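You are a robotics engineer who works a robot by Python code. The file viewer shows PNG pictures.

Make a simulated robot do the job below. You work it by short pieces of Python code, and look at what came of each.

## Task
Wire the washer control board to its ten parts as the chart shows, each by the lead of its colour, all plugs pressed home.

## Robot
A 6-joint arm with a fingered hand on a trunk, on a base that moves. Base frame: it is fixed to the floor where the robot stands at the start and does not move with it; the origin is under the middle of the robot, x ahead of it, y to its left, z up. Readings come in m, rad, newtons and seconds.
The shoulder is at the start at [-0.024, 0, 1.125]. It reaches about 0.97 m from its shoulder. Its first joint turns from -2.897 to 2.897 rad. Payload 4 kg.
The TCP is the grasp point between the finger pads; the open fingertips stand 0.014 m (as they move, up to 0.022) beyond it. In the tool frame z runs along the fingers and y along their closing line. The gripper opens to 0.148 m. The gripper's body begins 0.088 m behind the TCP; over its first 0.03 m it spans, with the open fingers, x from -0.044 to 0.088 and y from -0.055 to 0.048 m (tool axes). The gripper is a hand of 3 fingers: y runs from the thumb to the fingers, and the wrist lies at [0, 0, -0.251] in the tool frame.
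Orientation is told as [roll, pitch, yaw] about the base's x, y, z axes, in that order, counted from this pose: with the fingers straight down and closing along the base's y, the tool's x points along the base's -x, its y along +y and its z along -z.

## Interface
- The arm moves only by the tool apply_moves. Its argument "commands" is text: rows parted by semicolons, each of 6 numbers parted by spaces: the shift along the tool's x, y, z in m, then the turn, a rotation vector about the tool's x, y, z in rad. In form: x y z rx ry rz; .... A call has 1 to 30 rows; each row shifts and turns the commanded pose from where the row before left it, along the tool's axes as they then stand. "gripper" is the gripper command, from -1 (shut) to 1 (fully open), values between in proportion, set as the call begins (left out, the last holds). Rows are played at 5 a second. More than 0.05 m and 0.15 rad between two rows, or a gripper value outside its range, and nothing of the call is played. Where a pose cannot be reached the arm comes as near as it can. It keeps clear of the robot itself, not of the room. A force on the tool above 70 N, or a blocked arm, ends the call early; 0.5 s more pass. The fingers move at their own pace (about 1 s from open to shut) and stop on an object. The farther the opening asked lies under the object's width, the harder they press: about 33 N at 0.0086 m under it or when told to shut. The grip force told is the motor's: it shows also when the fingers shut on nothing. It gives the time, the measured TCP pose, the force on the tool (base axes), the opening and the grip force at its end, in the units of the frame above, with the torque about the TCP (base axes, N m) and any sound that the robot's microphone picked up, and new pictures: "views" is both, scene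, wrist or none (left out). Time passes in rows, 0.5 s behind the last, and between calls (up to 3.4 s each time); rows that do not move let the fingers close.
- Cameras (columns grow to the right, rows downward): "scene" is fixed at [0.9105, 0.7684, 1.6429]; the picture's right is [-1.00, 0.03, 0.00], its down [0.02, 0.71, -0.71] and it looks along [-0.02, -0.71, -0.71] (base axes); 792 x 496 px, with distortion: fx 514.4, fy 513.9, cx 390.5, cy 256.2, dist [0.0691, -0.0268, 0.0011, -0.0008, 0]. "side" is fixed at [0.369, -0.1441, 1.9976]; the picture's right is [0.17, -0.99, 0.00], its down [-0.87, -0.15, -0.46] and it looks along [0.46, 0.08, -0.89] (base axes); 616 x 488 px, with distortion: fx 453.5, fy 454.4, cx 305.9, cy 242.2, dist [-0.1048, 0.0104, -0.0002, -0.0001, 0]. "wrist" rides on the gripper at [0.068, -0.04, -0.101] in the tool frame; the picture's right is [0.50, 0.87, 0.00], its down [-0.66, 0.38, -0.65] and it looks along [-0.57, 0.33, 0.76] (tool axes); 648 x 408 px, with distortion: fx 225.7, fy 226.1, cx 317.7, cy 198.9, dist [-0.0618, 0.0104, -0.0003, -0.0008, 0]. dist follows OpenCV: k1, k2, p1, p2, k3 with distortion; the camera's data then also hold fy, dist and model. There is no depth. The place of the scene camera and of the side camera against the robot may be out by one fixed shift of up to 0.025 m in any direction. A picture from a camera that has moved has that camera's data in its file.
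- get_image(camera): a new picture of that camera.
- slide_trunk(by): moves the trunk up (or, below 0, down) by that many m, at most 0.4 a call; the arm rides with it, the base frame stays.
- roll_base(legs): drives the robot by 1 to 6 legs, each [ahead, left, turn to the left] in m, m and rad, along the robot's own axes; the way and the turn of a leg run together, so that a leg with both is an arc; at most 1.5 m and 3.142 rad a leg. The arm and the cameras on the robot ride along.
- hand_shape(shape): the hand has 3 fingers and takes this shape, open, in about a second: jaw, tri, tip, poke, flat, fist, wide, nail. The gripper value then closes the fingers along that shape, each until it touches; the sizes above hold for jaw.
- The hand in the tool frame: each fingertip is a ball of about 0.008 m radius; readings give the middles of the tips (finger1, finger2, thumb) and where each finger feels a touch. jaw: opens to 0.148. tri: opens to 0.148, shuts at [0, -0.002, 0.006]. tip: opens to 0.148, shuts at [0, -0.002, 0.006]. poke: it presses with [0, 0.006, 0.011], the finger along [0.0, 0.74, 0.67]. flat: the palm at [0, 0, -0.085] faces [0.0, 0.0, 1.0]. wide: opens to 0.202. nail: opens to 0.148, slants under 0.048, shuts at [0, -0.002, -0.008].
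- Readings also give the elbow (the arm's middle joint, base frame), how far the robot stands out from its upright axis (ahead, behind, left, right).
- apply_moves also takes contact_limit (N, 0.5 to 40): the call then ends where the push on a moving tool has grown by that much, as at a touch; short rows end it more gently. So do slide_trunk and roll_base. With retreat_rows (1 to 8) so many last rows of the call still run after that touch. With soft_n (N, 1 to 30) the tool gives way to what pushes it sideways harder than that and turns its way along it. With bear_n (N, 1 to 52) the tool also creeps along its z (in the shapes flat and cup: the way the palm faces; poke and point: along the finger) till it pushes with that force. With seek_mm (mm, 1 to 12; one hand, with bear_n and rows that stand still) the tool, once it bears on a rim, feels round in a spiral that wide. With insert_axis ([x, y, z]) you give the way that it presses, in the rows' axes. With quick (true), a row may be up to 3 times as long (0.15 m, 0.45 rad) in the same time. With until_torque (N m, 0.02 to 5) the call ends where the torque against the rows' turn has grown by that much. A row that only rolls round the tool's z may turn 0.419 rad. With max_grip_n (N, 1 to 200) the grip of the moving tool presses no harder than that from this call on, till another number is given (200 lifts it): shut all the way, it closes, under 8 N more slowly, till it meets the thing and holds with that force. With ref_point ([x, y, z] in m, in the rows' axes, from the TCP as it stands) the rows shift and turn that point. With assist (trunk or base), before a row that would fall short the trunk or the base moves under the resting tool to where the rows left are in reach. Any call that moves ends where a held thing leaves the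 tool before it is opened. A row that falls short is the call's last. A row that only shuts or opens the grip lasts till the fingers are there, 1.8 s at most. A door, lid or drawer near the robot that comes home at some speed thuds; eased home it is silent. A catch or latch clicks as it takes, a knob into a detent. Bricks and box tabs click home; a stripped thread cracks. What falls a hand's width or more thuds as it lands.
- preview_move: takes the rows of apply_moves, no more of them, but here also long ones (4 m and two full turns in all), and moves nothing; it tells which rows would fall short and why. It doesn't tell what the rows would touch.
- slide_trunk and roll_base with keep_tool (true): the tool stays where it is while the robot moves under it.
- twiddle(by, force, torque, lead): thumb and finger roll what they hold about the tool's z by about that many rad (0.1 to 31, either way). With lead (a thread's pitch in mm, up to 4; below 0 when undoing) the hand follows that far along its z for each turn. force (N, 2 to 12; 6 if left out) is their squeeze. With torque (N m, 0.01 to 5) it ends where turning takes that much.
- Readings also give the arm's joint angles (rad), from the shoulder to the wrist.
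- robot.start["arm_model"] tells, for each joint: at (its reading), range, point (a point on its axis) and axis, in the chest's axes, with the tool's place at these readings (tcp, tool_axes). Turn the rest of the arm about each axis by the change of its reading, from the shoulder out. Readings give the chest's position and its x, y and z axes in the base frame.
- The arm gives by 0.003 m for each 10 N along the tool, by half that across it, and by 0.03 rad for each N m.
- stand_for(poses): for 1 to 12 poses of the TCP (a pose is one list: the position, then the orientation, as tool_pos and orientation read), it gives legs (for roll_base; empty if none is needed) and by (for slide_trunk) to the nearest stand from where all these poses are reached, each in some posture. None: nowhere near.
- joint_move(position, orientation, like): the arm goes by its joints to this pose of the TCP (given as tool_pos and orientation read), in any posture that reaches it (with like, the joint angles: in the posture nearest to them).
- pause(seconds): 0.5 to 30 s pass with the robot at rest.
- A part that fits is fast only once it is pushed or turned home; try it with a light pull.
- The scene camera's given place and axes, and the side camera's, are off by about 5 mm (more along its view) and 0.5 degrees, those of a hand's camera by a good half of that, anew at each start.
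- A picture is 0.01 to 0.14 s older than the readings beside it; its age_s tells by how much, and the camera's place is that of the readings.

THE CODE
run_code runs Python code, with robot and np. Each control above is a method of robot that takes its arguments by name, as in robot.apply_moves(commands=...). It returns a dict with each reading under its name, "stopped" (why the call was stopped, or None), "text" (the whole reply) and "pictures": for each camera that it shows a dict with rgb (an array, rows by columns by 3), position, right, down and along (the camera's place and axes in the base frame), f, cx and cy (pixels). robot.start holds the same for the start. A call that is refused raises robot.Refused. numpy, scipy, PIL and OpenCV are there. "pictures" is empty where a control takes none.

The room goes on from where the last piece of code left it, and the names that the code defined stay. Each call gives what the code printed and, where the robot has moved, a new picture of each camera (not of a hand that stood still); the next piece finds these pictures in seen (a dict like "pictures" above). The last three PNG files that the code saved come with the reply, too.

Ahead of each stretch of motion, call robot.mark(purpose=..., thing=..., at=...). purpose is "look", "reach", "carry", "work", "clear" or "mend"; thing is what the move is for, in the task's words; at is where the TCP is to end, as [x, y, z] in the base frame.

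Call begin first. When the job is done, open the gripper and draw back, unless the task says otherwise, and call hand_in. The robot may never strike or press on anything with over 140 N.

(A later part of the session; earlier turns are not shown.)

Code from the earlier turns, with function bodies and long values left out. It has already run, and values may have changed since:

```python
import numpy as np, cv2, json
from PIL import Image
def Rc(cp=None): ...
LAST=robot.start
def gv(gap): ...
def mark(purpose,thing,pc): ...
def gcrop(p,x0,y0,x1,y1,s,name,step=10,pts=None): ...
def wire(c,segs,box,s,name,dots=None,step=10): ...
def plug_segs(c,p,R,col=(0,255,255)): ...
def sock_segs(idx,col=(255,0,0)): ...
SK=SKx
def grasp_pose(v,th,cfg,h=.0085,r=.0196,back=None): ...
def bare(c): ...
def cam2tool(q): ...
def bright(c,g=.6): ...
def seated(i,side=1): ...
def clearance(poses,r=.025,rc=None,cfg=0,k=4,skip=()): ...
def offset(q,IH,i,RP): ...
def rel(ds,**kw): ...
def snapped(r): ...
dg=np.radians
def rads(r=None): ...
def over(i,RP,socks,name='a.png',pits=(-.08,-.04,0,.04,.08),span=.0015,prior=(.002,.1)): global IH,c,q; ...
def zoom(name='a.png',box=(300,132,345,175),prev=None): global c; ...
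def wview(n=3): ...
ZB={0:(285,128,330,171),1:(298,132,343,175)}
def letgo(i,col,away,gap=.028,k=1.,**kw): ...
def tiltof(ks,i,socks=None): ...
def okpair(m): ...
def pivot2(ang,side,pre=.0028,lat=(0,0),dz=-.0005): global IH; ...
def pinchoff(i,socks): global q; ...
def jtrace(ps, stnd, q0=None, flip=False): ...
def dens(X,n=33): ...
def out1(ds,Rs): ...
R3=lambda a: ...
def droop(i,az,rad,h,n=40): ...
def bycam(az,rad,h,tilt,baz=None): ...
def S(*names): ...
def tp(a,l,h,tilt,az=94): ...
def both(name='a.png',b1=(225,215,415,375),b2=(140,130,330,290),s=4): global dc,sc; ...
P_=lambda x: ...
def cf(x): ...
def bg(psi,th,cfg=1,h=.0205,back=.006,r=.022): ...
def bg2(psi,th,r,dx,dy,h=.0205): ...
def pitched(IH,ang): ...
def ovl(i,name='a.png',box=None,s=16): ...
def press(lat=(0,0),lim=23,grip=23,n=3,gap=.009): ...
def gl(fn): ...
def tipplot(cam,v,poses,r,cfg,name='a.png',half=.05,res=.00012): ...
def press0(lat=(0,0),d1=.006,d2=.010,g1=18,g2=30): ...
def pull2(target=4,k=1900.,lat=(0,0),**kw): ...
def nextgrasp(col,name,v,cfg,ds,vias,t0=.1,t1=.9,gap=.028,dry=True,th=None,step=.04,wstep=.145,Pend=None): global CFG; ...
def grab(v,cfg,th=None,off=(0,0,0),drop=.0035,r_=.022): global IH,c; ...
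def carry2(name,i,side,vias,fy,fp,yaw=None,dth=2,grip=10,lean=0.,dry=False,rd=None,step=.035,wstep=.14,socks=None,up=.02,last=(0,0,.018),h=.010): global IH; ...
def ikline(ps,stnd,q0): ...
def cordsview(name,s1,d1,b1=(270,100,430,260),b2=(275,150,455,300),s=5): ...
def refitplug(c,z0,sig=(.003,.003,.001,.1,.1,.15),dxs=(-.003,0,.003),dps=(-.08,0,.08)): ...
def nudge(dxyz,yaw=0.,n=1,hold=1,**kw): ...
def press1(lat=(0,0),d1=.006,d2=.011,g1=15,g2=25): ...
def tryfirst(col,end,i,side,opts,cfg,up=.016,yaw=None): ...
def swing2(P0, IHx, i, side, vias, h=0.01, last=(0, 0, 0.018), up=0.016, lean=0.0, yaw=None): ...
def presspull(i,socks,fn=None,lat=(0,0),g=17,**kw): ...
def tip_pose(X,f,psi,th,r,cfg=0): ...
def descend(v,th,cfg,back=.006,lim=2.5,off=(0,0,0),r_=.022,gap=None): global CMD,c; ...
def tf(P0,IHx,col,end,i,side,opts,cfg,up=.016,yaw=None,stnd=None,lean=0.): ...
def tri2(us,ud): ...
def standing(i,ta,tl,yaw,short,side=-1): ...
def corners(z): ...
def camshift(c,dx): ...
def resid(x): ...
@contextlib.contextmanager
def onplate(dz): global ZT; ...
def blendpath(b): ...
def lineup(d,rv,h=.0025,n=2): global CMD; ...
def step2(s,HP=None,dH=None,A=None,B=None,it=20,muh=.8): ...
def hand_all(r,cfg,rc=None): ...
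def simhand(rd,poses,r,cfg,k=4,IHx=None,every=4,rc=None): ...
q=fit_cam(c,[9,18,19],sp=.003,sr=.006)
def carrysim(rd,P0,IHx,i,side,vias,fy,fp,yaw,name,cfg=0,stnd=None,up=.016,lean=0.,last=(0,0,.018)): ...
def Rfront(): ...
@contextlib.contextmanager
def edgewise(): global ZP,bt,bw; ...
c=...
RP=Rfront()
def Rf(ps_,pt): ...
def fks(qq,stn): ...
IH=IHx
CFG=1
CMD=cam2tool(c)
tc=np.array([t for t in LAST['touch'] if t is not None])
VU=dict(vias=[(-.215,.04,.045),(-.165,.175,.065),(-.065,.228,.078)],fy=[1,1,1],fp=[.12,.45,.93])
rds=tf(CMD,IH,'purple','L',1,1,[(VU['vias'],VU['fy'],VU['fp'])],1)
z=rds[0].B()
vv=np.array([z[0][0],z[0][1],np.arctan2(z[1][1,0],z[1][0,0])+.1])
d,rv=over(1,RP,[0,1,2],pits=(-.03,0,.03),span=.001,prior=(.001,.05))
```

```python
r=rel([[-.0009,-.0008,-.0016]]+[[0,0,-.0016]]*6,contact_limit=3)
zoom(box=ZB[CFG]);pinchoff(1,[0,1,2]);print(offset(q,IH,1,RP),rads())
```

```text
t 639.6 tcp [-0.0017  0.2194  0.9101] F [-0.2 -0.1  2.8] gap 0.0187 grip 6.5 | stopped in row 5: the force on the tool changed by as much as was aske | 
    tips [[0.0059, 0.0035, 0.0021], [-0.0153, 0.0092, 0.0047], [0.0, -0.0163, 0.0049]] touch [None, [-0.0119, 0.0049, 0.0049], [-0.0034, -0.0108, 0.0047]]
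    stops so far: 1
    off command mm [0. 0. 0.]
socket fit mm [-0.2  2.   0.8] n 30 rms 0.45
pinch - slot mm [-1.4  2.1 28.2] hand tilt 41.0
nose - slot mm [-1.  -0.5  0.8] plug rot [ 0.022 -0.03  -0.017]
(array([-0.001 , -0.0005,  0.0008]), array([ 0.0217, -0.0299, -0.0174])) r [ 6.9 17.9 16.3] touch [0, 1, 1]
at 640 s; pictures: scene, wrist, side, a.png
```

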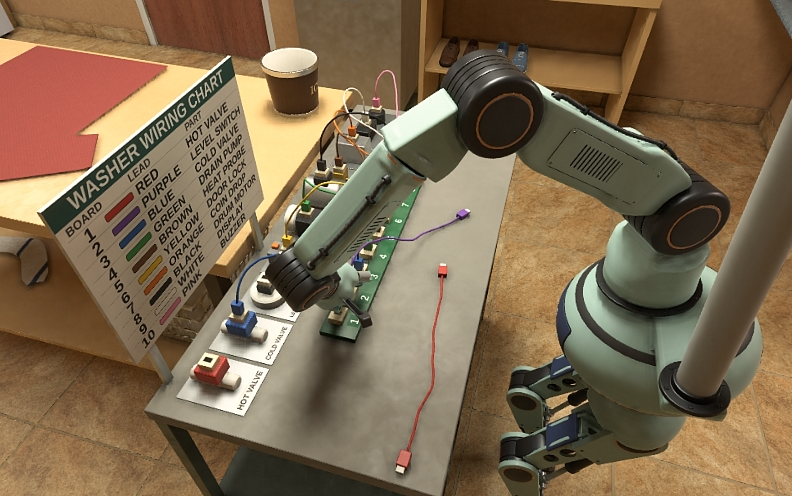

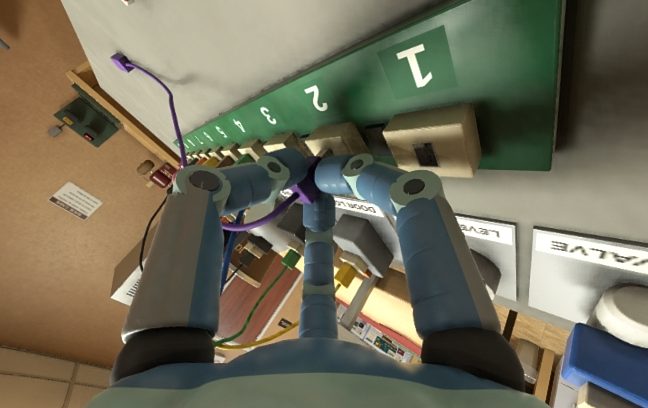

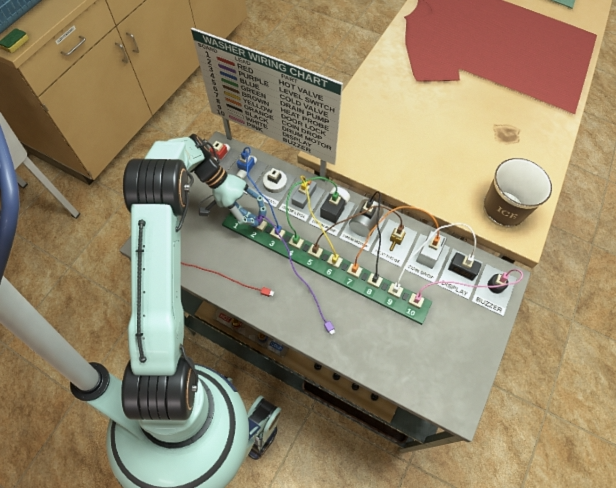

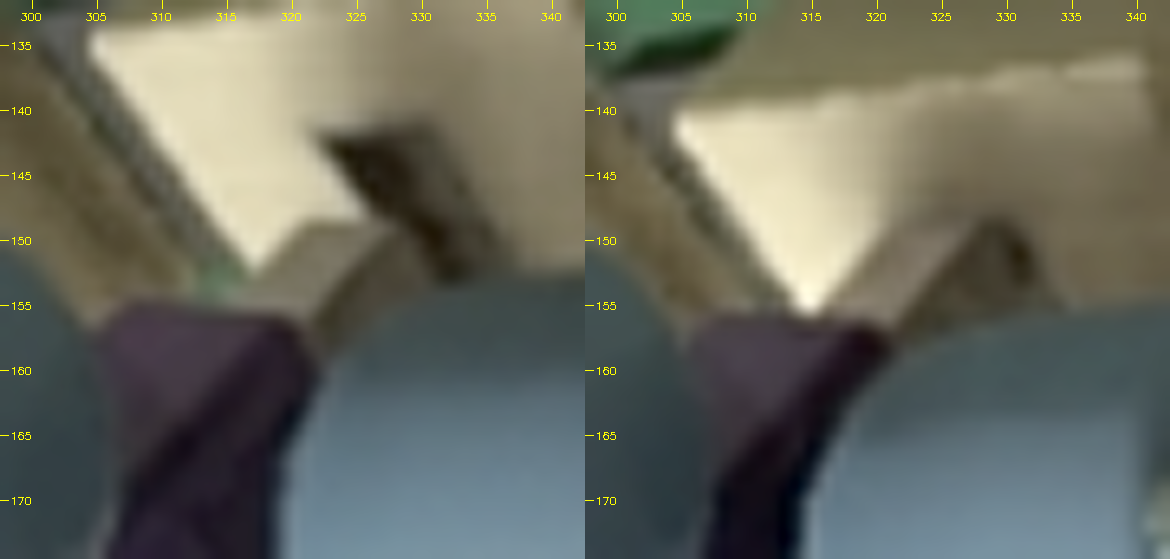

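```python
r=rel([[.0009,.0005,.0013]]+[[0,0,-.0015]]*5,contact_limit=4)
zoom(box=ZB[CFG]);pinchoff(1,[0,1,2]);print(offset(q,IH,1,RP),rads())
```

```text
t 641.3 tcp [0.0001 0.219  0.909 ] F [-0.4  0.4  2.5] gap 0.0187 grip 9.1 | stopped in row 6: the force on the tool changed by as much as was aske | 
    tips [[0.0038, 0.0029, 0.0011], [-0.0137, 0.0087, 0.005], [0.0, -0.0163, 0.0049]] touch [[0.0015, 0.001, 0.0085], [-0.0113, 0.0036, 0.005], [-0.0033, -0.0112, 0.0047]]
    stops so far: 1
    off command mm [0. 0. 0.]
socket fit mm [-0.8  1.6 -0.3] n 38 rms 0.42
pinch - slot mm [-0.7  2.4 25. ] hand tilt 40.9
nose - slot mm [ 0.3 -0.4 -2. ] plug rot [ 0.023 -0.029 -0.016]
(array([ 0.0003, -0.0004, -0.002 ]), array([ 0.0228, -0.0291, -0.0163])) r [ 4.8 16.2 16.3] touch [1, 1, 1]
at 641 s; pictures: scene, wrist, side, a.png
```

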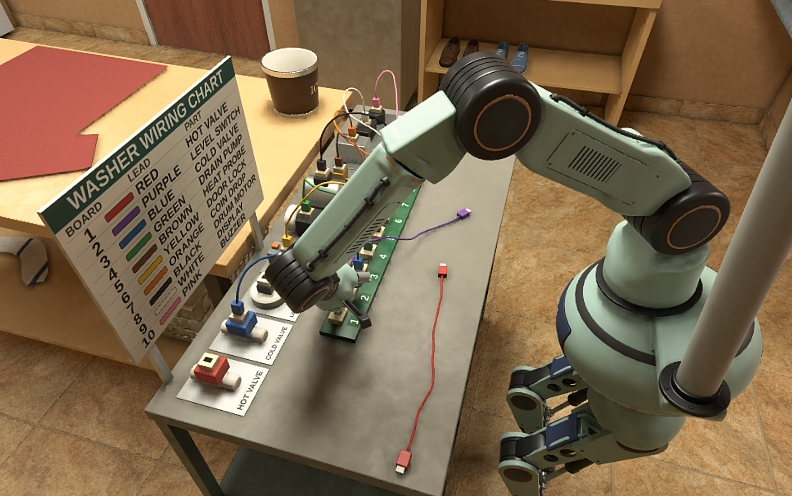

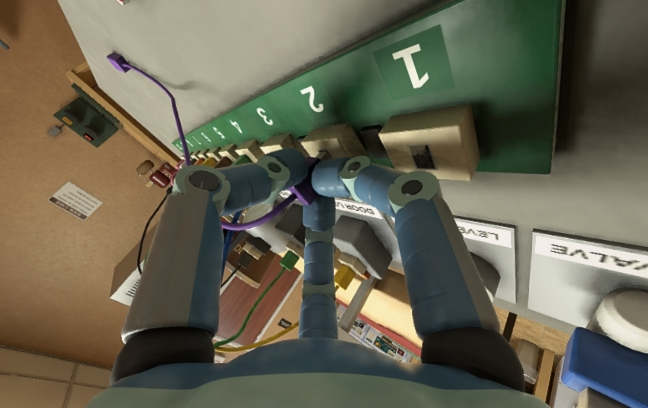

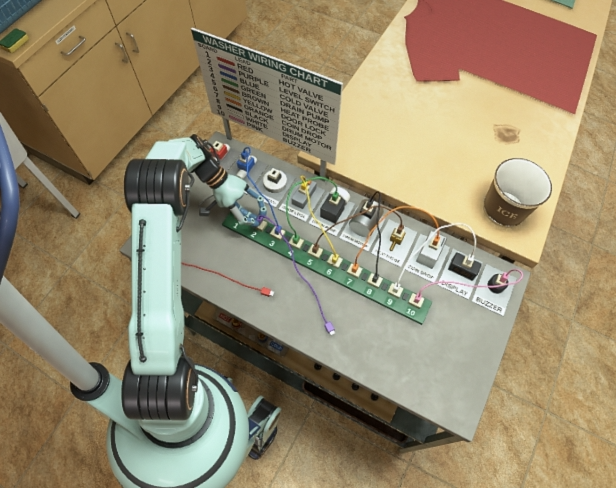

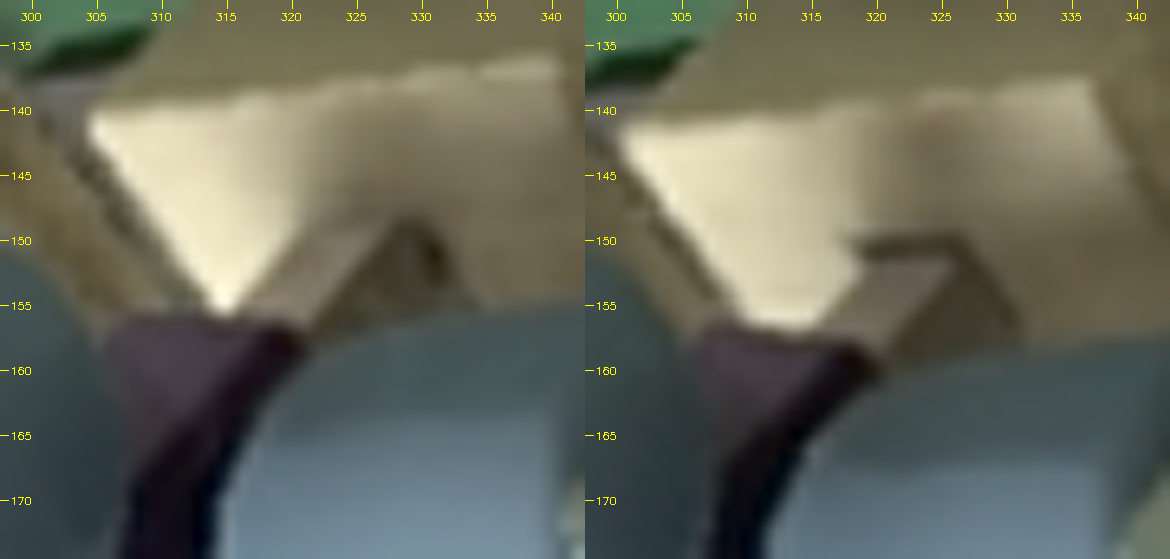

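```python
r=rel([[-.0003,0,-.0025],[0,0,-.0025]],gripper=gv(.008),max_grip_n=14);print(snapped(r),rads())
zoom(box=ZB[CFG]);pinchoff(1,[0,1,2])
```

```text
t 642.0 tcp [-0.0003  0.2198  0.9067] F [-1.5  2.   7.2] gap 0.0186 grip 13.7 |  | 
    tips [[0.0025, 0.0021, 0.0006], [-0.0137, 0.0087, 0.005], [-0.0007, -0.0155, 0.0048]] touch [[-0.0003, 0.0027, 0.0081], [-0.0123, 0.004, 0.0045], [-0.0023, -0.0113, 0.0047]]
    stops so far: 1
    off command mm [-0.1  0.8  2.7]
False r [ 3.3 16.2 15.5] touch [1, 1, 1]
socket fit mm [-0.1  0.3 -0.1] n 34 rms 0.47
pinch - slot mm [-0.1  1.9 23. ] hand tilt 41.0
at 642 s; pictures: scene, wrist, side, a.png
```

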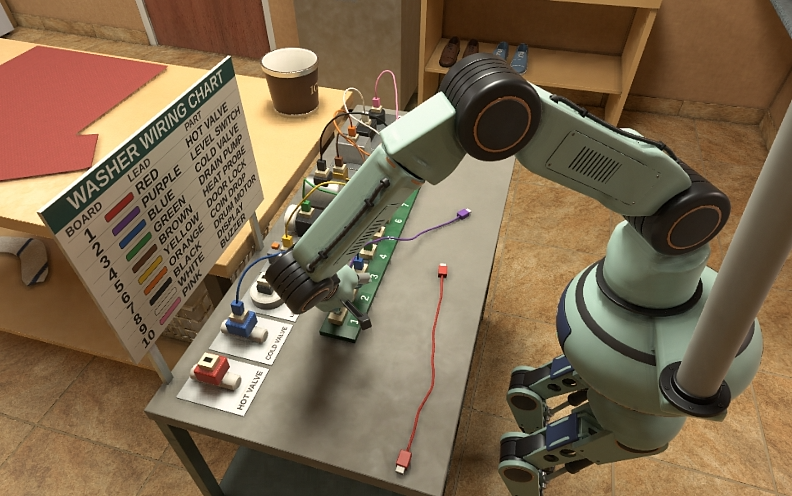

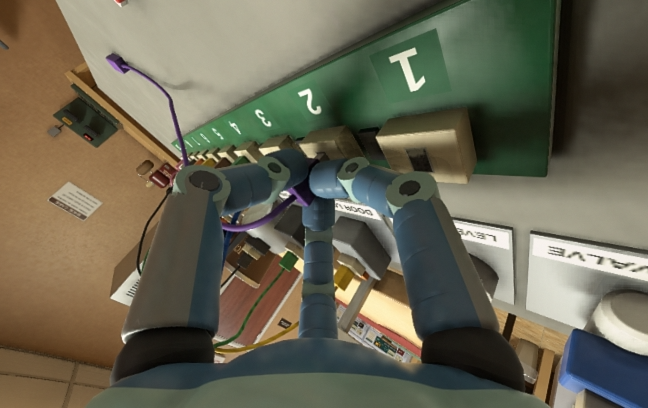

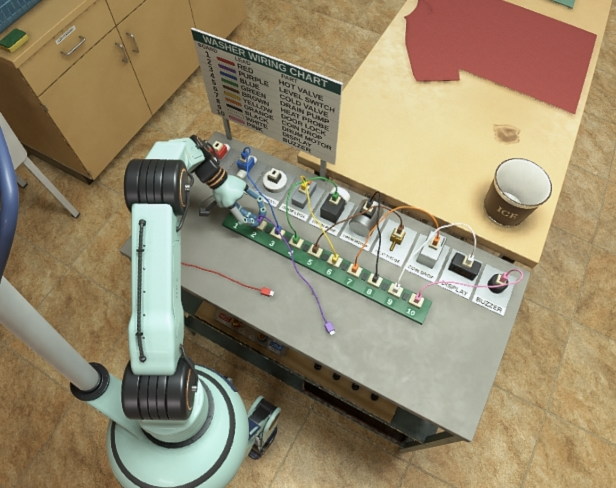

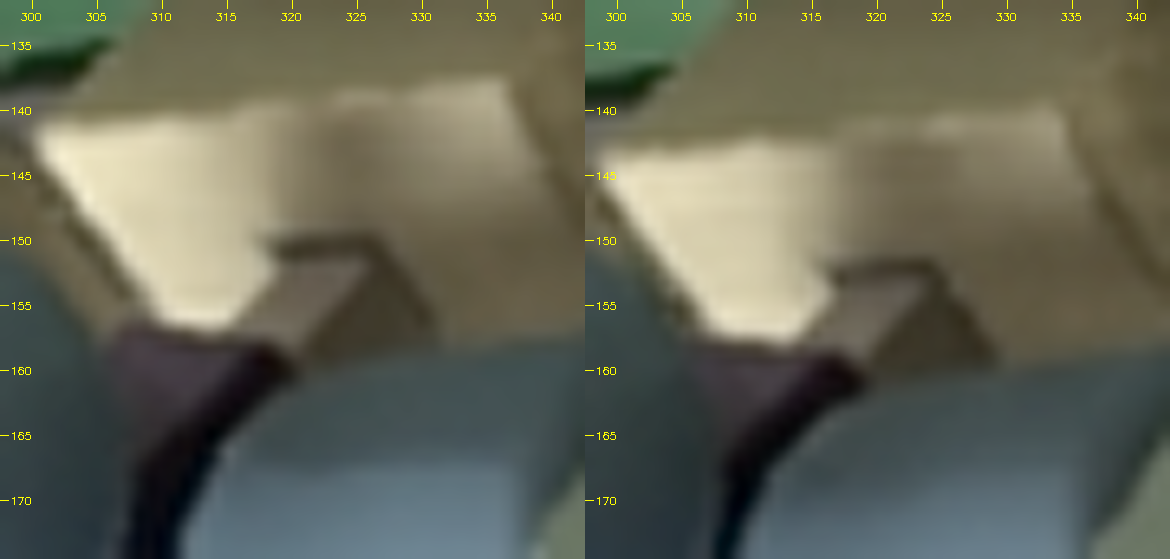

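```python
def finish(i,socks,cfg,lat=(0,0),d2=.011):
    r=rel([[lat[0],lat[1],-d2/3],[0,0,-d2/3],[0,0,-d2/3]],contact_limit=17 if cfg else 19,gripper=gv(.006 if cfg else .005),max_grip_n=25 if cfg else 30);ok=snapped(r);print('snap',ok,rads())
    if ok:
        r=pull2(3.2,k=2100.,gripper=gv(.007),max_grip_n=17);F=(Rc().T@np.array(LAST.get('mean force',LAST['wrist_force'])))[2]
        if F>-2.0: r=rel([[0,0,min(.003,(F+3.5)/1900)],[0,0,0],[0,0,0]],contact_limit=6)
    zoom(box=ZB[CFG]);pinchoff(i,socks);return ok
ok=finish(1,[0,1,2],1,lat=(-.0004,.0003));print(ok)
```

```text
t 643.0 tcp [-0.0008  0.2215  0.9006] F [-1.5  3.7 17.8] gap 0.0188 grip 25.1 |  | 
    tips [[-0.0044, -0.0024, -0.0062], [-0.0134, 0.0094, 0.0049], [-0.0003, -0.0145, 0.0045]] touch [[-0.0098, -0.0008, 0.0017], [-0.0114, 0.0056, 0.005], [-0.0012, -0.0115, 0.0034]]
    stops so far: 1
    off command mm [-0.2  2.3  7.6]
snap False r [ 5.  16.4 14.5] touch [1, 1, 1]
socket fit mm [-0.   0.6 -1.4] n 13 rms 0.44
pinch - slot mm [ 0.3  4.  15.8] hand tilt 41.4
False
at 643 s; pictures: scene, wrist, side, a.png
```

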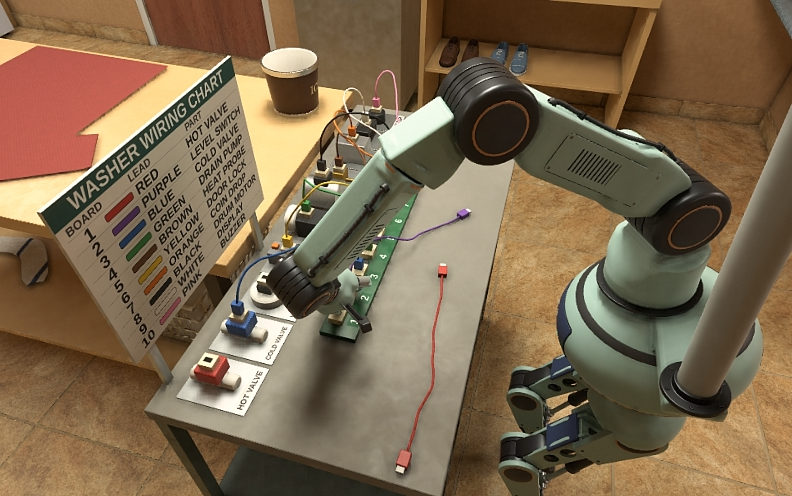

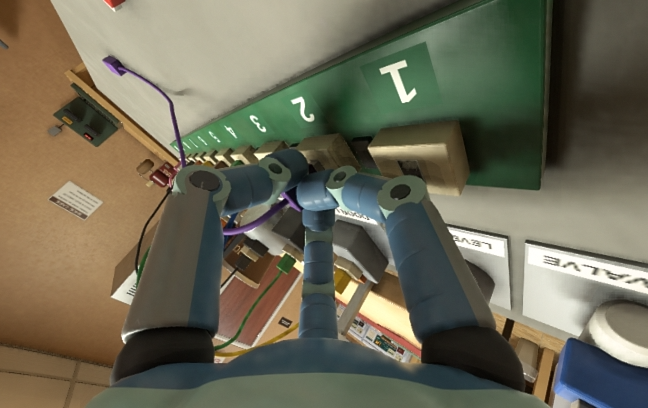

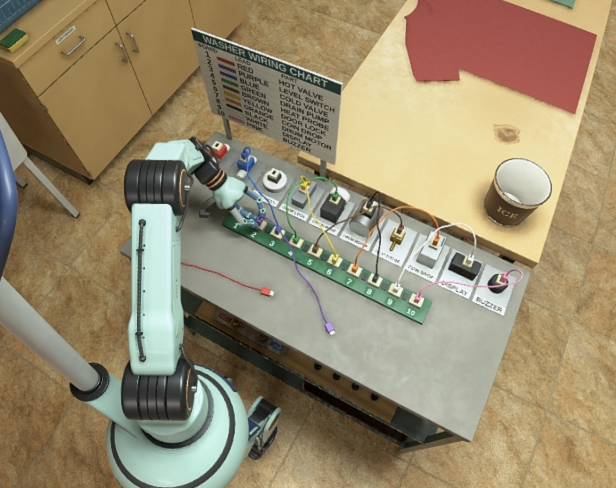

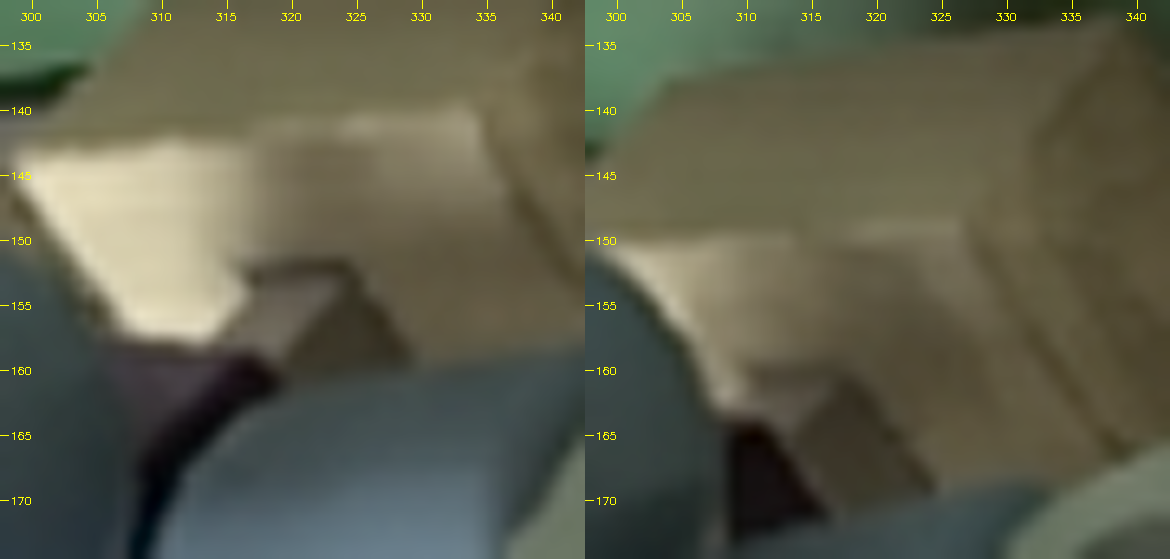

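```python
p,R=cam2tool(q);print(np.round((np.array(LAST['fingertips'])@R.T+p-SK[1])*1e3,1));print(np.round((np.array(LAST['touch'])@R.T+p-SK[1])*1e3,1))
print(LAST.get('wrist_force'),[ (k,LAST[k]) for k in LAST if 'torque' in k])
print(clearance([(p,R)],r=.0155,rc=.003,cfg=1,k=5))
zs=seated(1,1);q2=dict(q,rgb=bright(q,.55));box=(265,135,345,225)
Image.fromarray(np.hstack([gcrop(q2,*box,9,None,10),wire(q2,sock_segs([1])+plug_segs(bare(q),zs[0]+[0,0,.0057],zs[1]),box,9,None,step=10)])).save('a.png')
both('b.png',b1=(325,265,385,325),b2=(230,190,290,250),s=12)
```

```text
[[ -0.8  12.9  22.5]
 [ 14.    3.8  15.9]
 [-13.3   4.3  15.7]]
[[  3.2   4.7  19.2]
 [  9.7   3.7  15.8]
 [-10.2   5.5  16.1]]
[-0.2, 4.0, 17.8] []
[((-1.2, 0, 1), 'sock1'), ((-0.4, 0, 5), 'sock0'), ((10.3, 0, 4), 'board'), ((22.3, 0, 4), 'table'), ((38.2, 0, 41), 'cord blue')]
at 643 s; pictures: a.png, b.png
```

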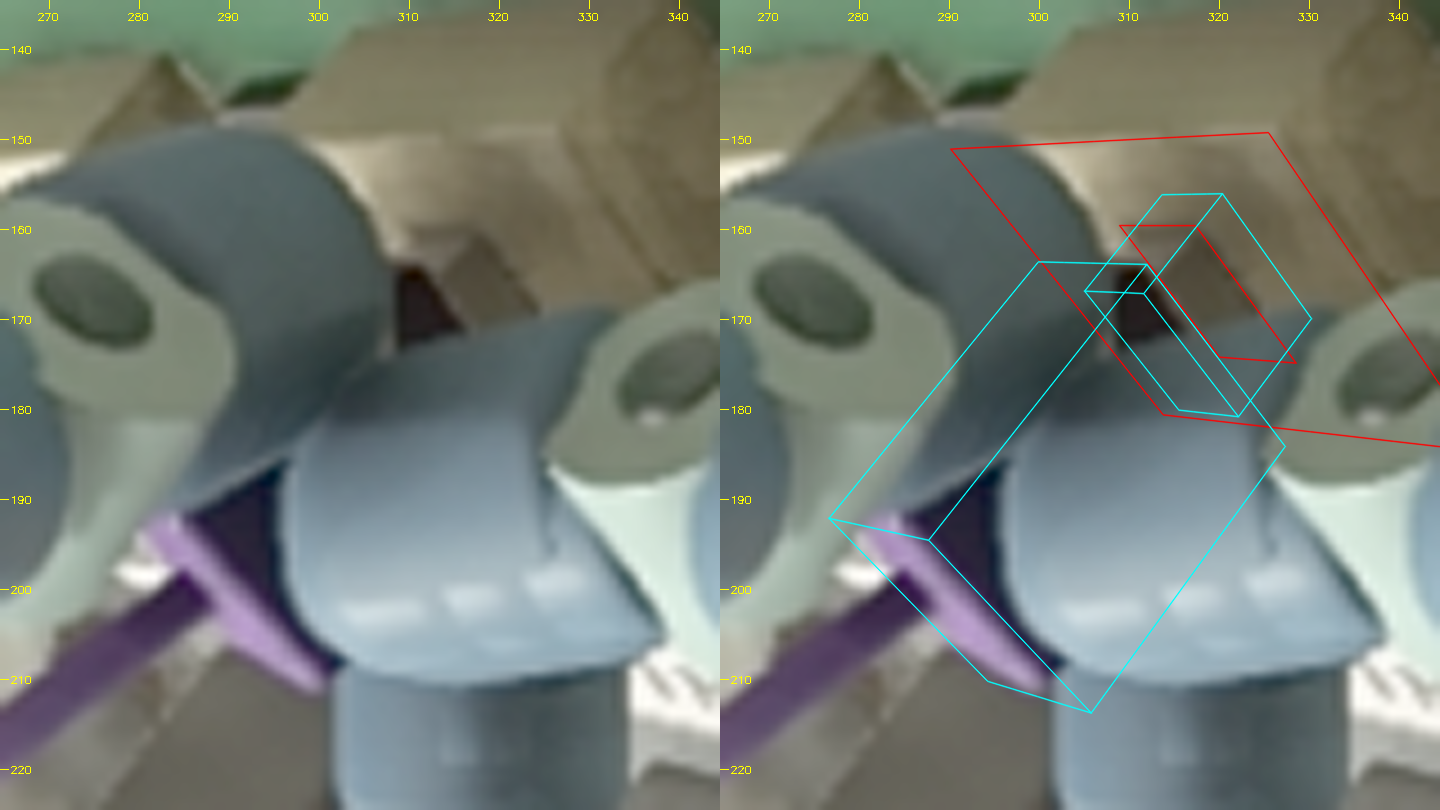

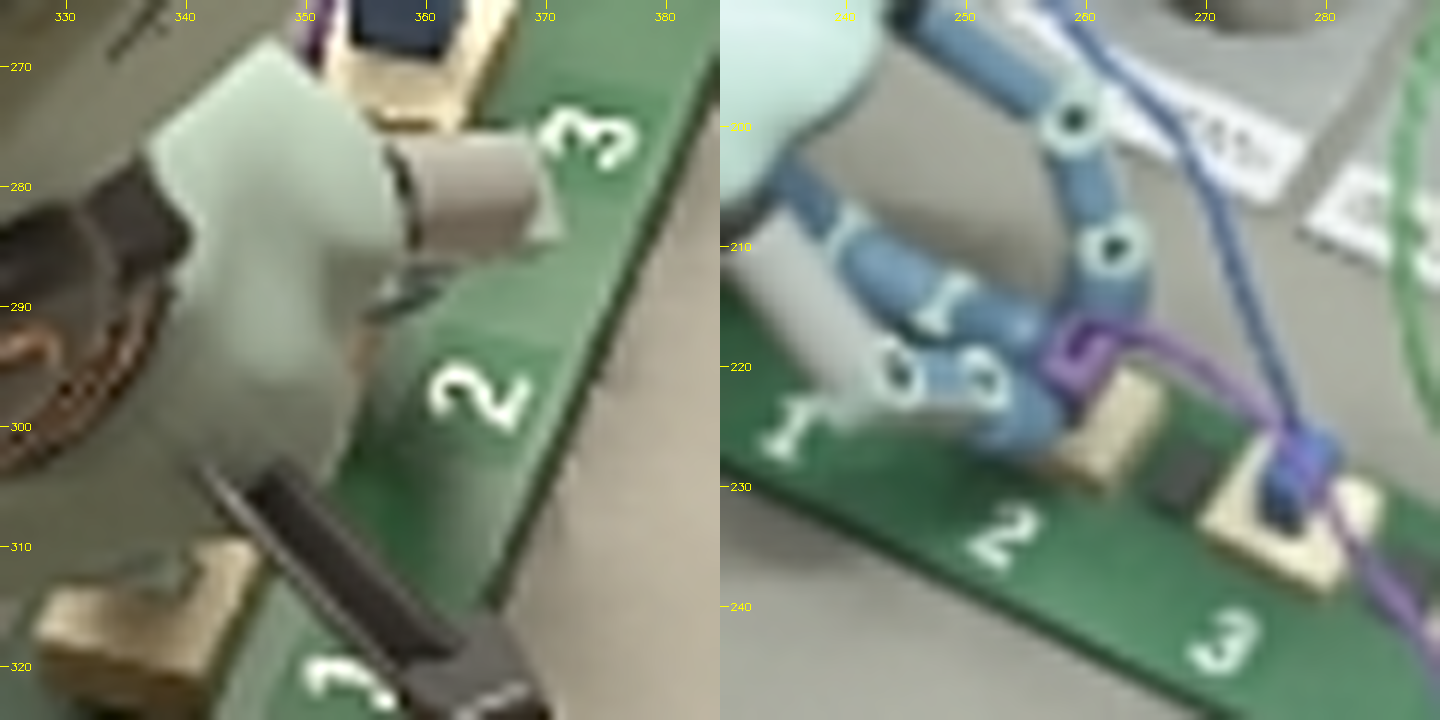

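```python
print(LAST['text'][:1500]);print([k for k in LAST])
print(np.round((p-SK[1])*1e3,1))
```

```text
time_s: 643.0
tool_pos: [0.9615, 0.1078, 0.9006]
orientation: [-0.377, -0.628, -1.292]
wrist_force: [-0.2, 4.0, 17.8]
moment: [-0.18, 0.04, 0.06]
finger_gap: 0.0188
grip_force: 25.1
shape: jaw
fingertips: [[-0.0044, -0.0024, -0.0062], [-0.0134, 0.0094, 0.0049], [-0.0003, -0.0145, 0.0045]]
touch: [[-0.0098, -0.0008, 0.0017], [-0.0114, 0.0056, 0.005], [-0.0012, -0.0115, 0.0034]]
joint angles: [-0.513, 0.801, 0.0, 1.504, -0.723, 1.237, 0.473]
elbow: [0.766, 0.2027, 1.3226]
joints allow a turn about the tool's z of: [2.443, -3.491]
trunk travel left (down, up): [-0.275, 0.042]
robot x, y, heading: [0.472, 0.1471, -0.321]
stands out: [0.533, 0.279, 0.362, 0.26]
chest position: [0.4178, 0.1649, 1.1293]
chest axes: [[0.9401, -0.3147, -0.131], [0.3174, 0.9483, -0.0001], [0.1242, -0.0415, 0.9914]]
stops so far: 1
['stopped', 'text', 'time_s', 'tool_pos', 'orientation', 'wrist_force', 'moment', 'finger_gap', 'grip_force', 'shape', 'fingertips', 'touch', 'joint angles', 'elbow', "joints allow a turn about the tool's z of", 'trunk travel left (down, up)', 'robot x, y, heading', 'stands out', 'chest position', 'chest axes', 'stops so far', 'pictures']
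[-0.7 12.6 14.5]
at 643 s; pictures: none, as the robot has not moved
```

```python
r=rel([[-.0009,.0005,-.0012],[.0005,0,-.0008]],max_grip_n=27);ok=snapped(r);print(ok,rads())
zoom(box=(295,140,340,183));pinchoff(1,[0,1,2])
```

```text
t 643.9 tcp [-0.0014  0.22    0.8974] F [-0.2 -0.2 18.7] gap 0.0149 grip 27.1 |  | 
    tips [[-0.0113, -0.0057, -0.0115], [-0.0056, 0.0115, 0.002], [-0.0006, -0.0128, 0.0041]] touch [[-0.017, -0.0055, -0.0041], [-0.0038, 0.0121, 0.0101], [-0.0013, -0.0088, 0.0036]]
    stops so far: 1
    off command mm [-0.4  0.2  6.4]
False r [12.7 12.8 12.8] touch [1, 1, 1]
socket fit mm [-0.5  1.8  0.4] n 10 rms 0.29
pinch - slot mm [-1.7  8.5 12.3] hand tilt 41.1
at 644 s; pictures: scene, wrist, side, a.png
```

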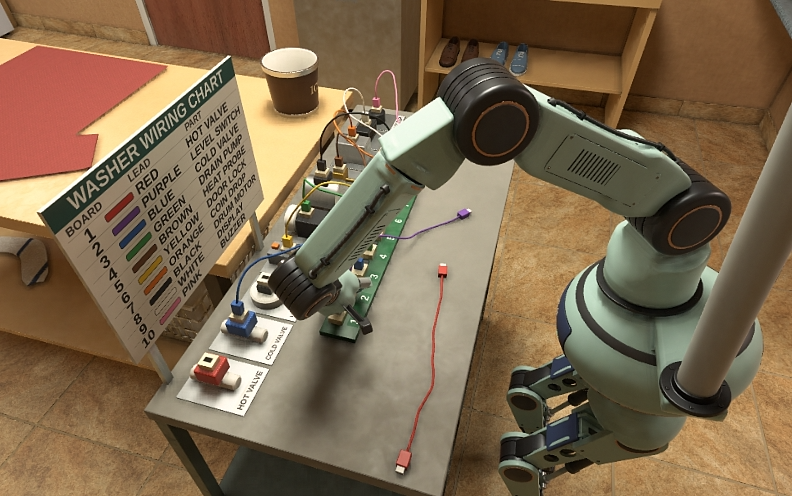

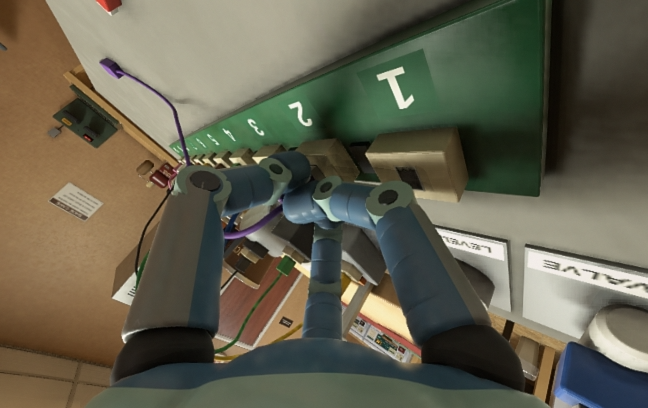

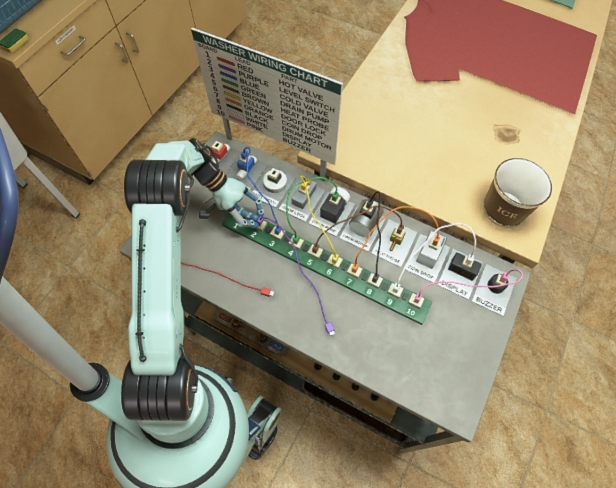

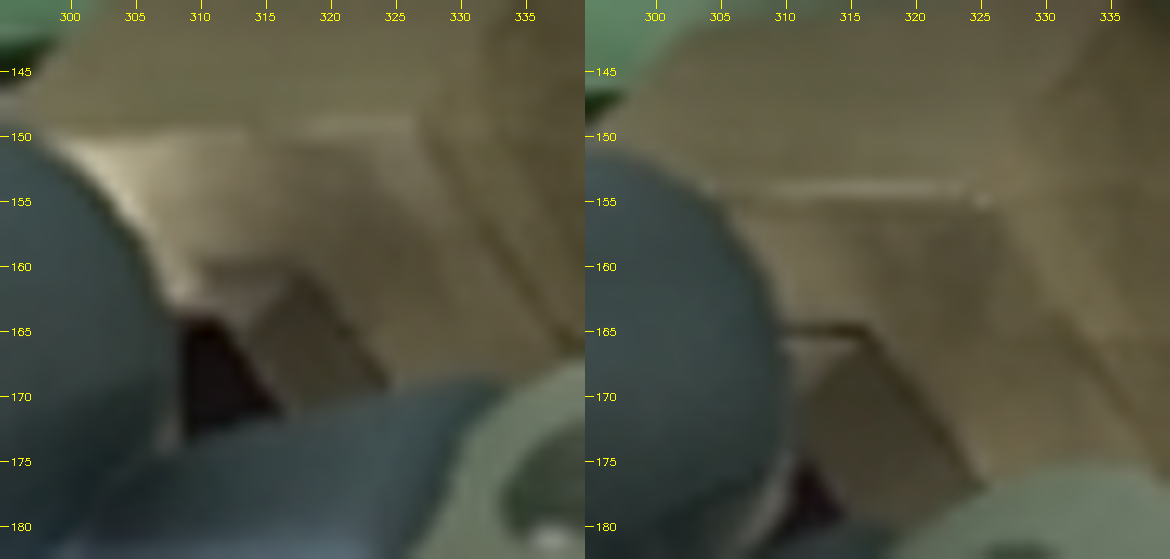

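```python
S('both','cordsview','zoom','rel','play','go','toolc','gv','mark','stand','pinchoff','offset','tiltof','standing')
```

```text
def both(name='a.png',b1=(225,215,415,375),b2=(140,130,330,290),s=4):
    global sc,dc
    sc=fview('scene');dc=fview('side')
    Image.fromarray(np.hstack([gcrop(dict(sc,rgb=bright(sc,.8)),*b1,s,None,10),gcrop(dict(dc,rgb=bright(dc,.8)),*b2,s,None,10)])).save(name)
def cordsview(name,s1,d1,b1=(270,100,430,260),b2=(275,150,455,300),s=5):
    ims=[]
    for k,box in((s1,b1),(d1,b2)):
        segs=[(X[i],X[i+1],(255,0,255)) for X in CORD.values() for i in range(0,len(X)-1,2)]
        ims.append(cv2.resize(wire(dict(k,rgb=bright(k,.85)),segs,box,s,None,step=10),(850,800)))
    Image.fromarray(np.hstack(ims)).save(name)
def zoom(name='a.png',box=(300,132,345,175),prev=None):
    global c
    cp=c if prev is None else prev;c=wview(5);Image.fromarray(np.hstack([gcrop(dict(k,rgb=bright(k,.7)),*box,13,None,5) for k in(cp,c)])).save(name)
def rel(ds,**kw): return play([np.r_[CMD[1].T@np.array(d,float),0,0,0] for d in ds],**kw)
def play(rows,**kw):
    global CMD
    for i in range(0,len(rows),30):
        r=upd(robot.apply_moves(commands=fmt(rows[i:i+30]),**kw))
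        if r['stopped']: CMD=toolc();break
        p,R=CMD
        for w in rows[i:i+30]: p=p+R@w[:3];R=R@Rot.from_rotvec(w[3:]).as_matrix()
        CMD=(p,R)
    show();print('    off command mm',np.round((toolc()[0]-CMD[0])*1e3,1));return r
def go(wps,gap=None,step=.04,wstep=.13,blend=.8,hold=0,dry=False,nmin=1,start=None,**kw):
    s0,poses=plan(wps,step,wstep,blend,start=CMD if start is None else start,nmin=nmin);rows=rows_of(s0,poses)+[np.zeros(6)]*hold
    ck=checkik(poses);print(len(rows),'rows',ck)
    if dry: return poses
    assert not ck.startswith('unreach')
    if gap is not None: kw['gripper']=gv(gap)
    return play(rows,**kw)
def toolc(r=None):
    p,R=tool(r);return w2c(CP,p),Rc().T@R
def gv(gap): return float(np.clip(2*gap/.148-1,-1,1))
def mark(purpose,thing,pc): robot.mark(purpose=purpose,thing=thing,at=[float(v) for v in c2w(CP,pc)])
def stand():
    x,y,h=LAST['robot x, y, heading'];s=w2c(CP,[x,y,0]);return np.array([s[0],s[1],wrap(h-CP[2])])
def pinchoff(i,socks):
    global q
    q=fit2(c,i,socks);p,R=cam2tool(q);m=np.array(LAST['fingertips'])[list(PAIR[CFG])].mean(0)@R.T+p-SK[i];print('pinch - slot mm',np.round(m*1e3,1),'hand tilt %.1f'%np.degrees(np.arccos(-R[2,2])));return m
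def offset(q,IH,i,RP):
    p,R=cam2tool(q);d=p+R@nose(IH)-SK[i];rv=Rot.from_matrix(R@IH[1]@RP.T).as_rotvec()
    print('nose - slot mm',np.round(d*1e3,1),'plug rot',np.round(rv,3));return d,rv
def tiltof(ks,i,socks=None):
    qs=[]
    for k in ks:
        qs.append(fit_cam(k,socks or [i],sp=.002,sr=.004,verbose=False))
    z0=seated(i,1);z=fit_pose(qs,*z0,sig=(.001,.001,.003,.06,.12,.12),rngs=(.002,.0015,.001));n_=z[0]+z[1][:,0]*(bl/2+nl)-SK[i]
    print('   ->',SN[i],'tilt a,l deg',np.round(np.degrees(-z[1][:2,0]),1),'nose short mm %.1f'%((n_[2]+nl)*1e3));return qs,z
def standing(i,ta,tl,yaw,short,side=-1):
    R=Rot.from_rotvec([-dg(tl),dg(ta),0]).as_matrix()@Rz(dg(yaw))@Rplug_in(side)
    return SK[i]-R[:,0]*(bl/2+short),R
at 644 s; pictures: none, as the robot has not moved
```

```python
S('wview','fview','gcrop','upd','show','presspull','press1','press0','finish','pull2','pivot2','away')
c=wview(5)
both('a.png')
Image.fromarray(gcrop(dict(c,rgb=bright(c,.7)),230,70,430,230,5,None,10)).save('b.png')
Image.fromarray(bright(c,.8)).resize((1296,816)).save('c.png')
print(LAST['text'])
```

```text
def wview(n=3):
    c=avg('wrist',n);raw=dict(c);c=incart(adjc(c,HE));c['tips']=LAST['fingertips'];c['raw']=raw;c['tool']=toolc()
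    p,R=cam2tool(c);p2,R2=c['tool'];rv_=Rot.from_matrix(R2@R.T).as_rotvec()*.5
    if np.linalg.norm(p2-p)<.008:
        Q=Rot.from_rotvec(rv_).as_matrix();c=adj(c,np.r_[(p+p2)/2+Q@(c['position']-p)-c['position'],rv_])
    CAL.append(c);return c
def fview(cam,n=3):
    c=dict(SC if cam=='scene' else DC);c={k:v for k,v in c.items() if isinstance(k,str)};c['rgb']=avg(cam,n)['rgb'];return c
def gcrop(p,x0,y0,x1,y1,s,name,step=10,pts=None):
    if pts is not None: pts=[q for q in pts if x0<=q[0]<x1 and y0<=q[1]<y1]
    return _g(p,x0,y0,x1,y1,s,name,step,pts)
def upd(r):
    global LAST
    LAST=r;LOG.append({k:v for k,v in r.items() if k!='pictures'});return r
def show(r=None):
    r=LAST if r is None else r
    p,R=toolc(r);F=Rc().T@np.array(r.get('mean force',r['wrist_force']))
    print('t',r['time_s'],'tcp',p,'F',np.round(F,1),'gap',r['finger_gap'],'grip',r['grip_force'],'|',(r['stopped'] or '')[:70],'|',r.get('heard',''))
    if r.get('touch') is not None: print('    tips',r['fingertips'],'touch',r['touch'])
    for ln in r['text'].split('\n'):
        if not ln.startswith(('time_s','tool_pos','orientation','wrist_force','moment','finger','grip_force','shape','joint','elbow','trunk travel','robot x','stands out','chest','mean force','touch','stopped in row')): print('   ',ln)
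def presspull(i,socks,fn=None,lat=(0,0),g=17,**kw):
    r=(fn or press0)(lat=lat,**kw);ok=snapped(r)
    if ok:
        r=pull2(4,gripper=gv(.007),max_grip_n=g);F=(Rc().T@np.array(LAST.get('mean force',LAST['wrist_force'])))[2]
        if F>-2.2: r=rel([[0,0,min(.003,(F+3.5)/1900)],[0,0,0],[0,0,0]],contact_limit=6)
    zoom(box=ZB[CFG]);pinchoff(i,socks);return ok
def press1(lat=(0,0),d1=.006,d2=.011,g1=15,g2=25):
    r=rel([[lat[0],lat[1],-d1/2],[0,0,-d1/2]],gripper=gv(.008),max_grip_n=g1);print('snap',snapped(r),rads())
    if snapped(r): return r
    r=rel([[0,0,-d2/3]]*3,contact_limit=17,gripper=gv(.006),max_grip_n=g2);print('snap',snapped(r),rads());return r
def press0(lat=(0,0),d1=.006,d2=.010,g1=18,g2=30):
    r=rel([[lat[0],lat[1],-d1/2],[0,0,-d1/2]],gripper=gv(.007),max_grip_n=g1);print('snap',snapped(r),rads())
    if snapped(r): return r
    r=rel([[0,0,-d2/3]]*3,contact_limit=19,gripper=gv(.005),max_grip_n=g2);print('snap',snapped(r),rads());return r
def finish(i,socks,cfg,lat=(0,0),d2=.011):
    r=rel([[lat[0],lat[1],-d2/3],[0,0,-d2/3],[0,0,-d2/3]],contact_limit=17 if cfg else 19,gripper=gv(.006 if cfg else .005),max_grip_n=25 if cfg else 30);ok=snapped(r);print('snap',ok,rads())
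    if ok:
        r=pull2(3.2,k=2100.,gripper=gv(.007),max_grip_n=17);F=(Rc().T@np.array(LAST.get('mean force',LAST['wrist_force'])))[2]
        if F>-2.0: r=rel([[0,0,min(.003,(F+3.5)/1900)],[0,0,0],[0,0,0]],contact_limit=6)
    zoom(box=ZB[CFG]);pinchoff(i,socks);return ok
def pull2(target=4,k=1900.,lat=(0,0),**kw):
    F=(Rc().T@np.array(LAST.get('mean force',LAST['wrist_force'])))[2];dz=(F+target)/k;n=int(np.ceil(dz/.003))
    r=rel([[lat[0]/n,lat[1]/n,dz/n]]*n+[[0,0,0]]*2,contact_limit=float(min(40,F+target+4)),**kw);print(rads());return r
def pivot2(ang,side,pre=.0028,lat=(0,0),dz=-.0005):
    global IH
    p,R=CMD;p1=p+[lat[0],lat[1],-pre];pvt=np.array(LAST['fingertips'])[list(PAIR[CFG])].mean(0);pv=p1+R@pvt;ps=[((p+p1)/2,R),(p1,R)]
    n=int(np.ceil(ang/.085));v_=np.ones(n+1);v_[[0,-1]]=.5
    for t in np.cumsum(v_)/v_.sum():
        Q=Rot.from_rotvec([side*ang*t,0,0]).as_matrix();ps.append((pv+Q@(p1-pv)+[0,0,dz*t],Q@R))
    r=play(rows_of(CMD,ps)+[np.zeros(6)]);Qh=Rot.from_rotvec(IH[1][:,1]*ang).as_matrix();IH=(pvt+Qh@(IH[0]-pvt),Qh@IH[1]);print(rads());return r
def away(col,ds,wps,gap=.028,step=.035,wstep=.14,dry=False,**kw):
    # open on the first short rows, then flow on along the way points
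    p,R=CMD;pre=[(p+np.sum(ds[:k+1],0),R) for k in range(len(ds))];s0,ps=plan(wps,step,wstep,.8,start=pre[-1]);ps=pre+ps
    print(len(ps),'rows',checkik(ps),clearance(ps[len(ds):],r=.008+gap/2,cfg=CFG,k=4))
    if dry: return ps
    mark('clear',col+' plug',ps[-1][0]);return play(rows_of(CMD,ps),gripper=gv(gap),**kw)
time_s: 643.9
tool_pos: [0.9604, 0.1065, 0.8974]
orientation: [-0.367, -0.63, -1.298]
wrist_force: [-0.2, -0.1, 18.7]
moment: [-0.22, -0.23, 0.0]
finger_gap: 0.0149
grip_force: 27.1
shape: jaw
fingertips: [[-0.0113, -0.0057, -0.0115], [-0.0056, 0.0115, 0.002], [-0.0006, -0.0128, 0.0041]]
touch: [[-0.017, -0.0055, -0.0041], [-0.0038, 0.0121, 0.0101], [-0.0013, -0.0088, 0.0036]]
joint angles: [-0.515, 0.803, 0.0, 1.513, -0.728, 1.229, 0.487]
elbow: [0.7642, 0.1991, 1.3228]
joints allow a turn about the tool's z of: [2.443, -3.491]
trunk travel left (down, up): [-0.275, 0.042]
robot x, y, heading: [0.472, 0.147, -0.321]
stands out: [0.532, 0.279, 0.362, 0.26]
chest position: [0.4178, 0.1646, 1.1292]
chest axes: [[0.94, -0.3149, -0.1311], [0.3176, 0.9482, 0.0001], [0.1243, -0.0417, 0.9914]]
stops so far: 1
at 644 s; pictures: a.png, b.png, c.png
```

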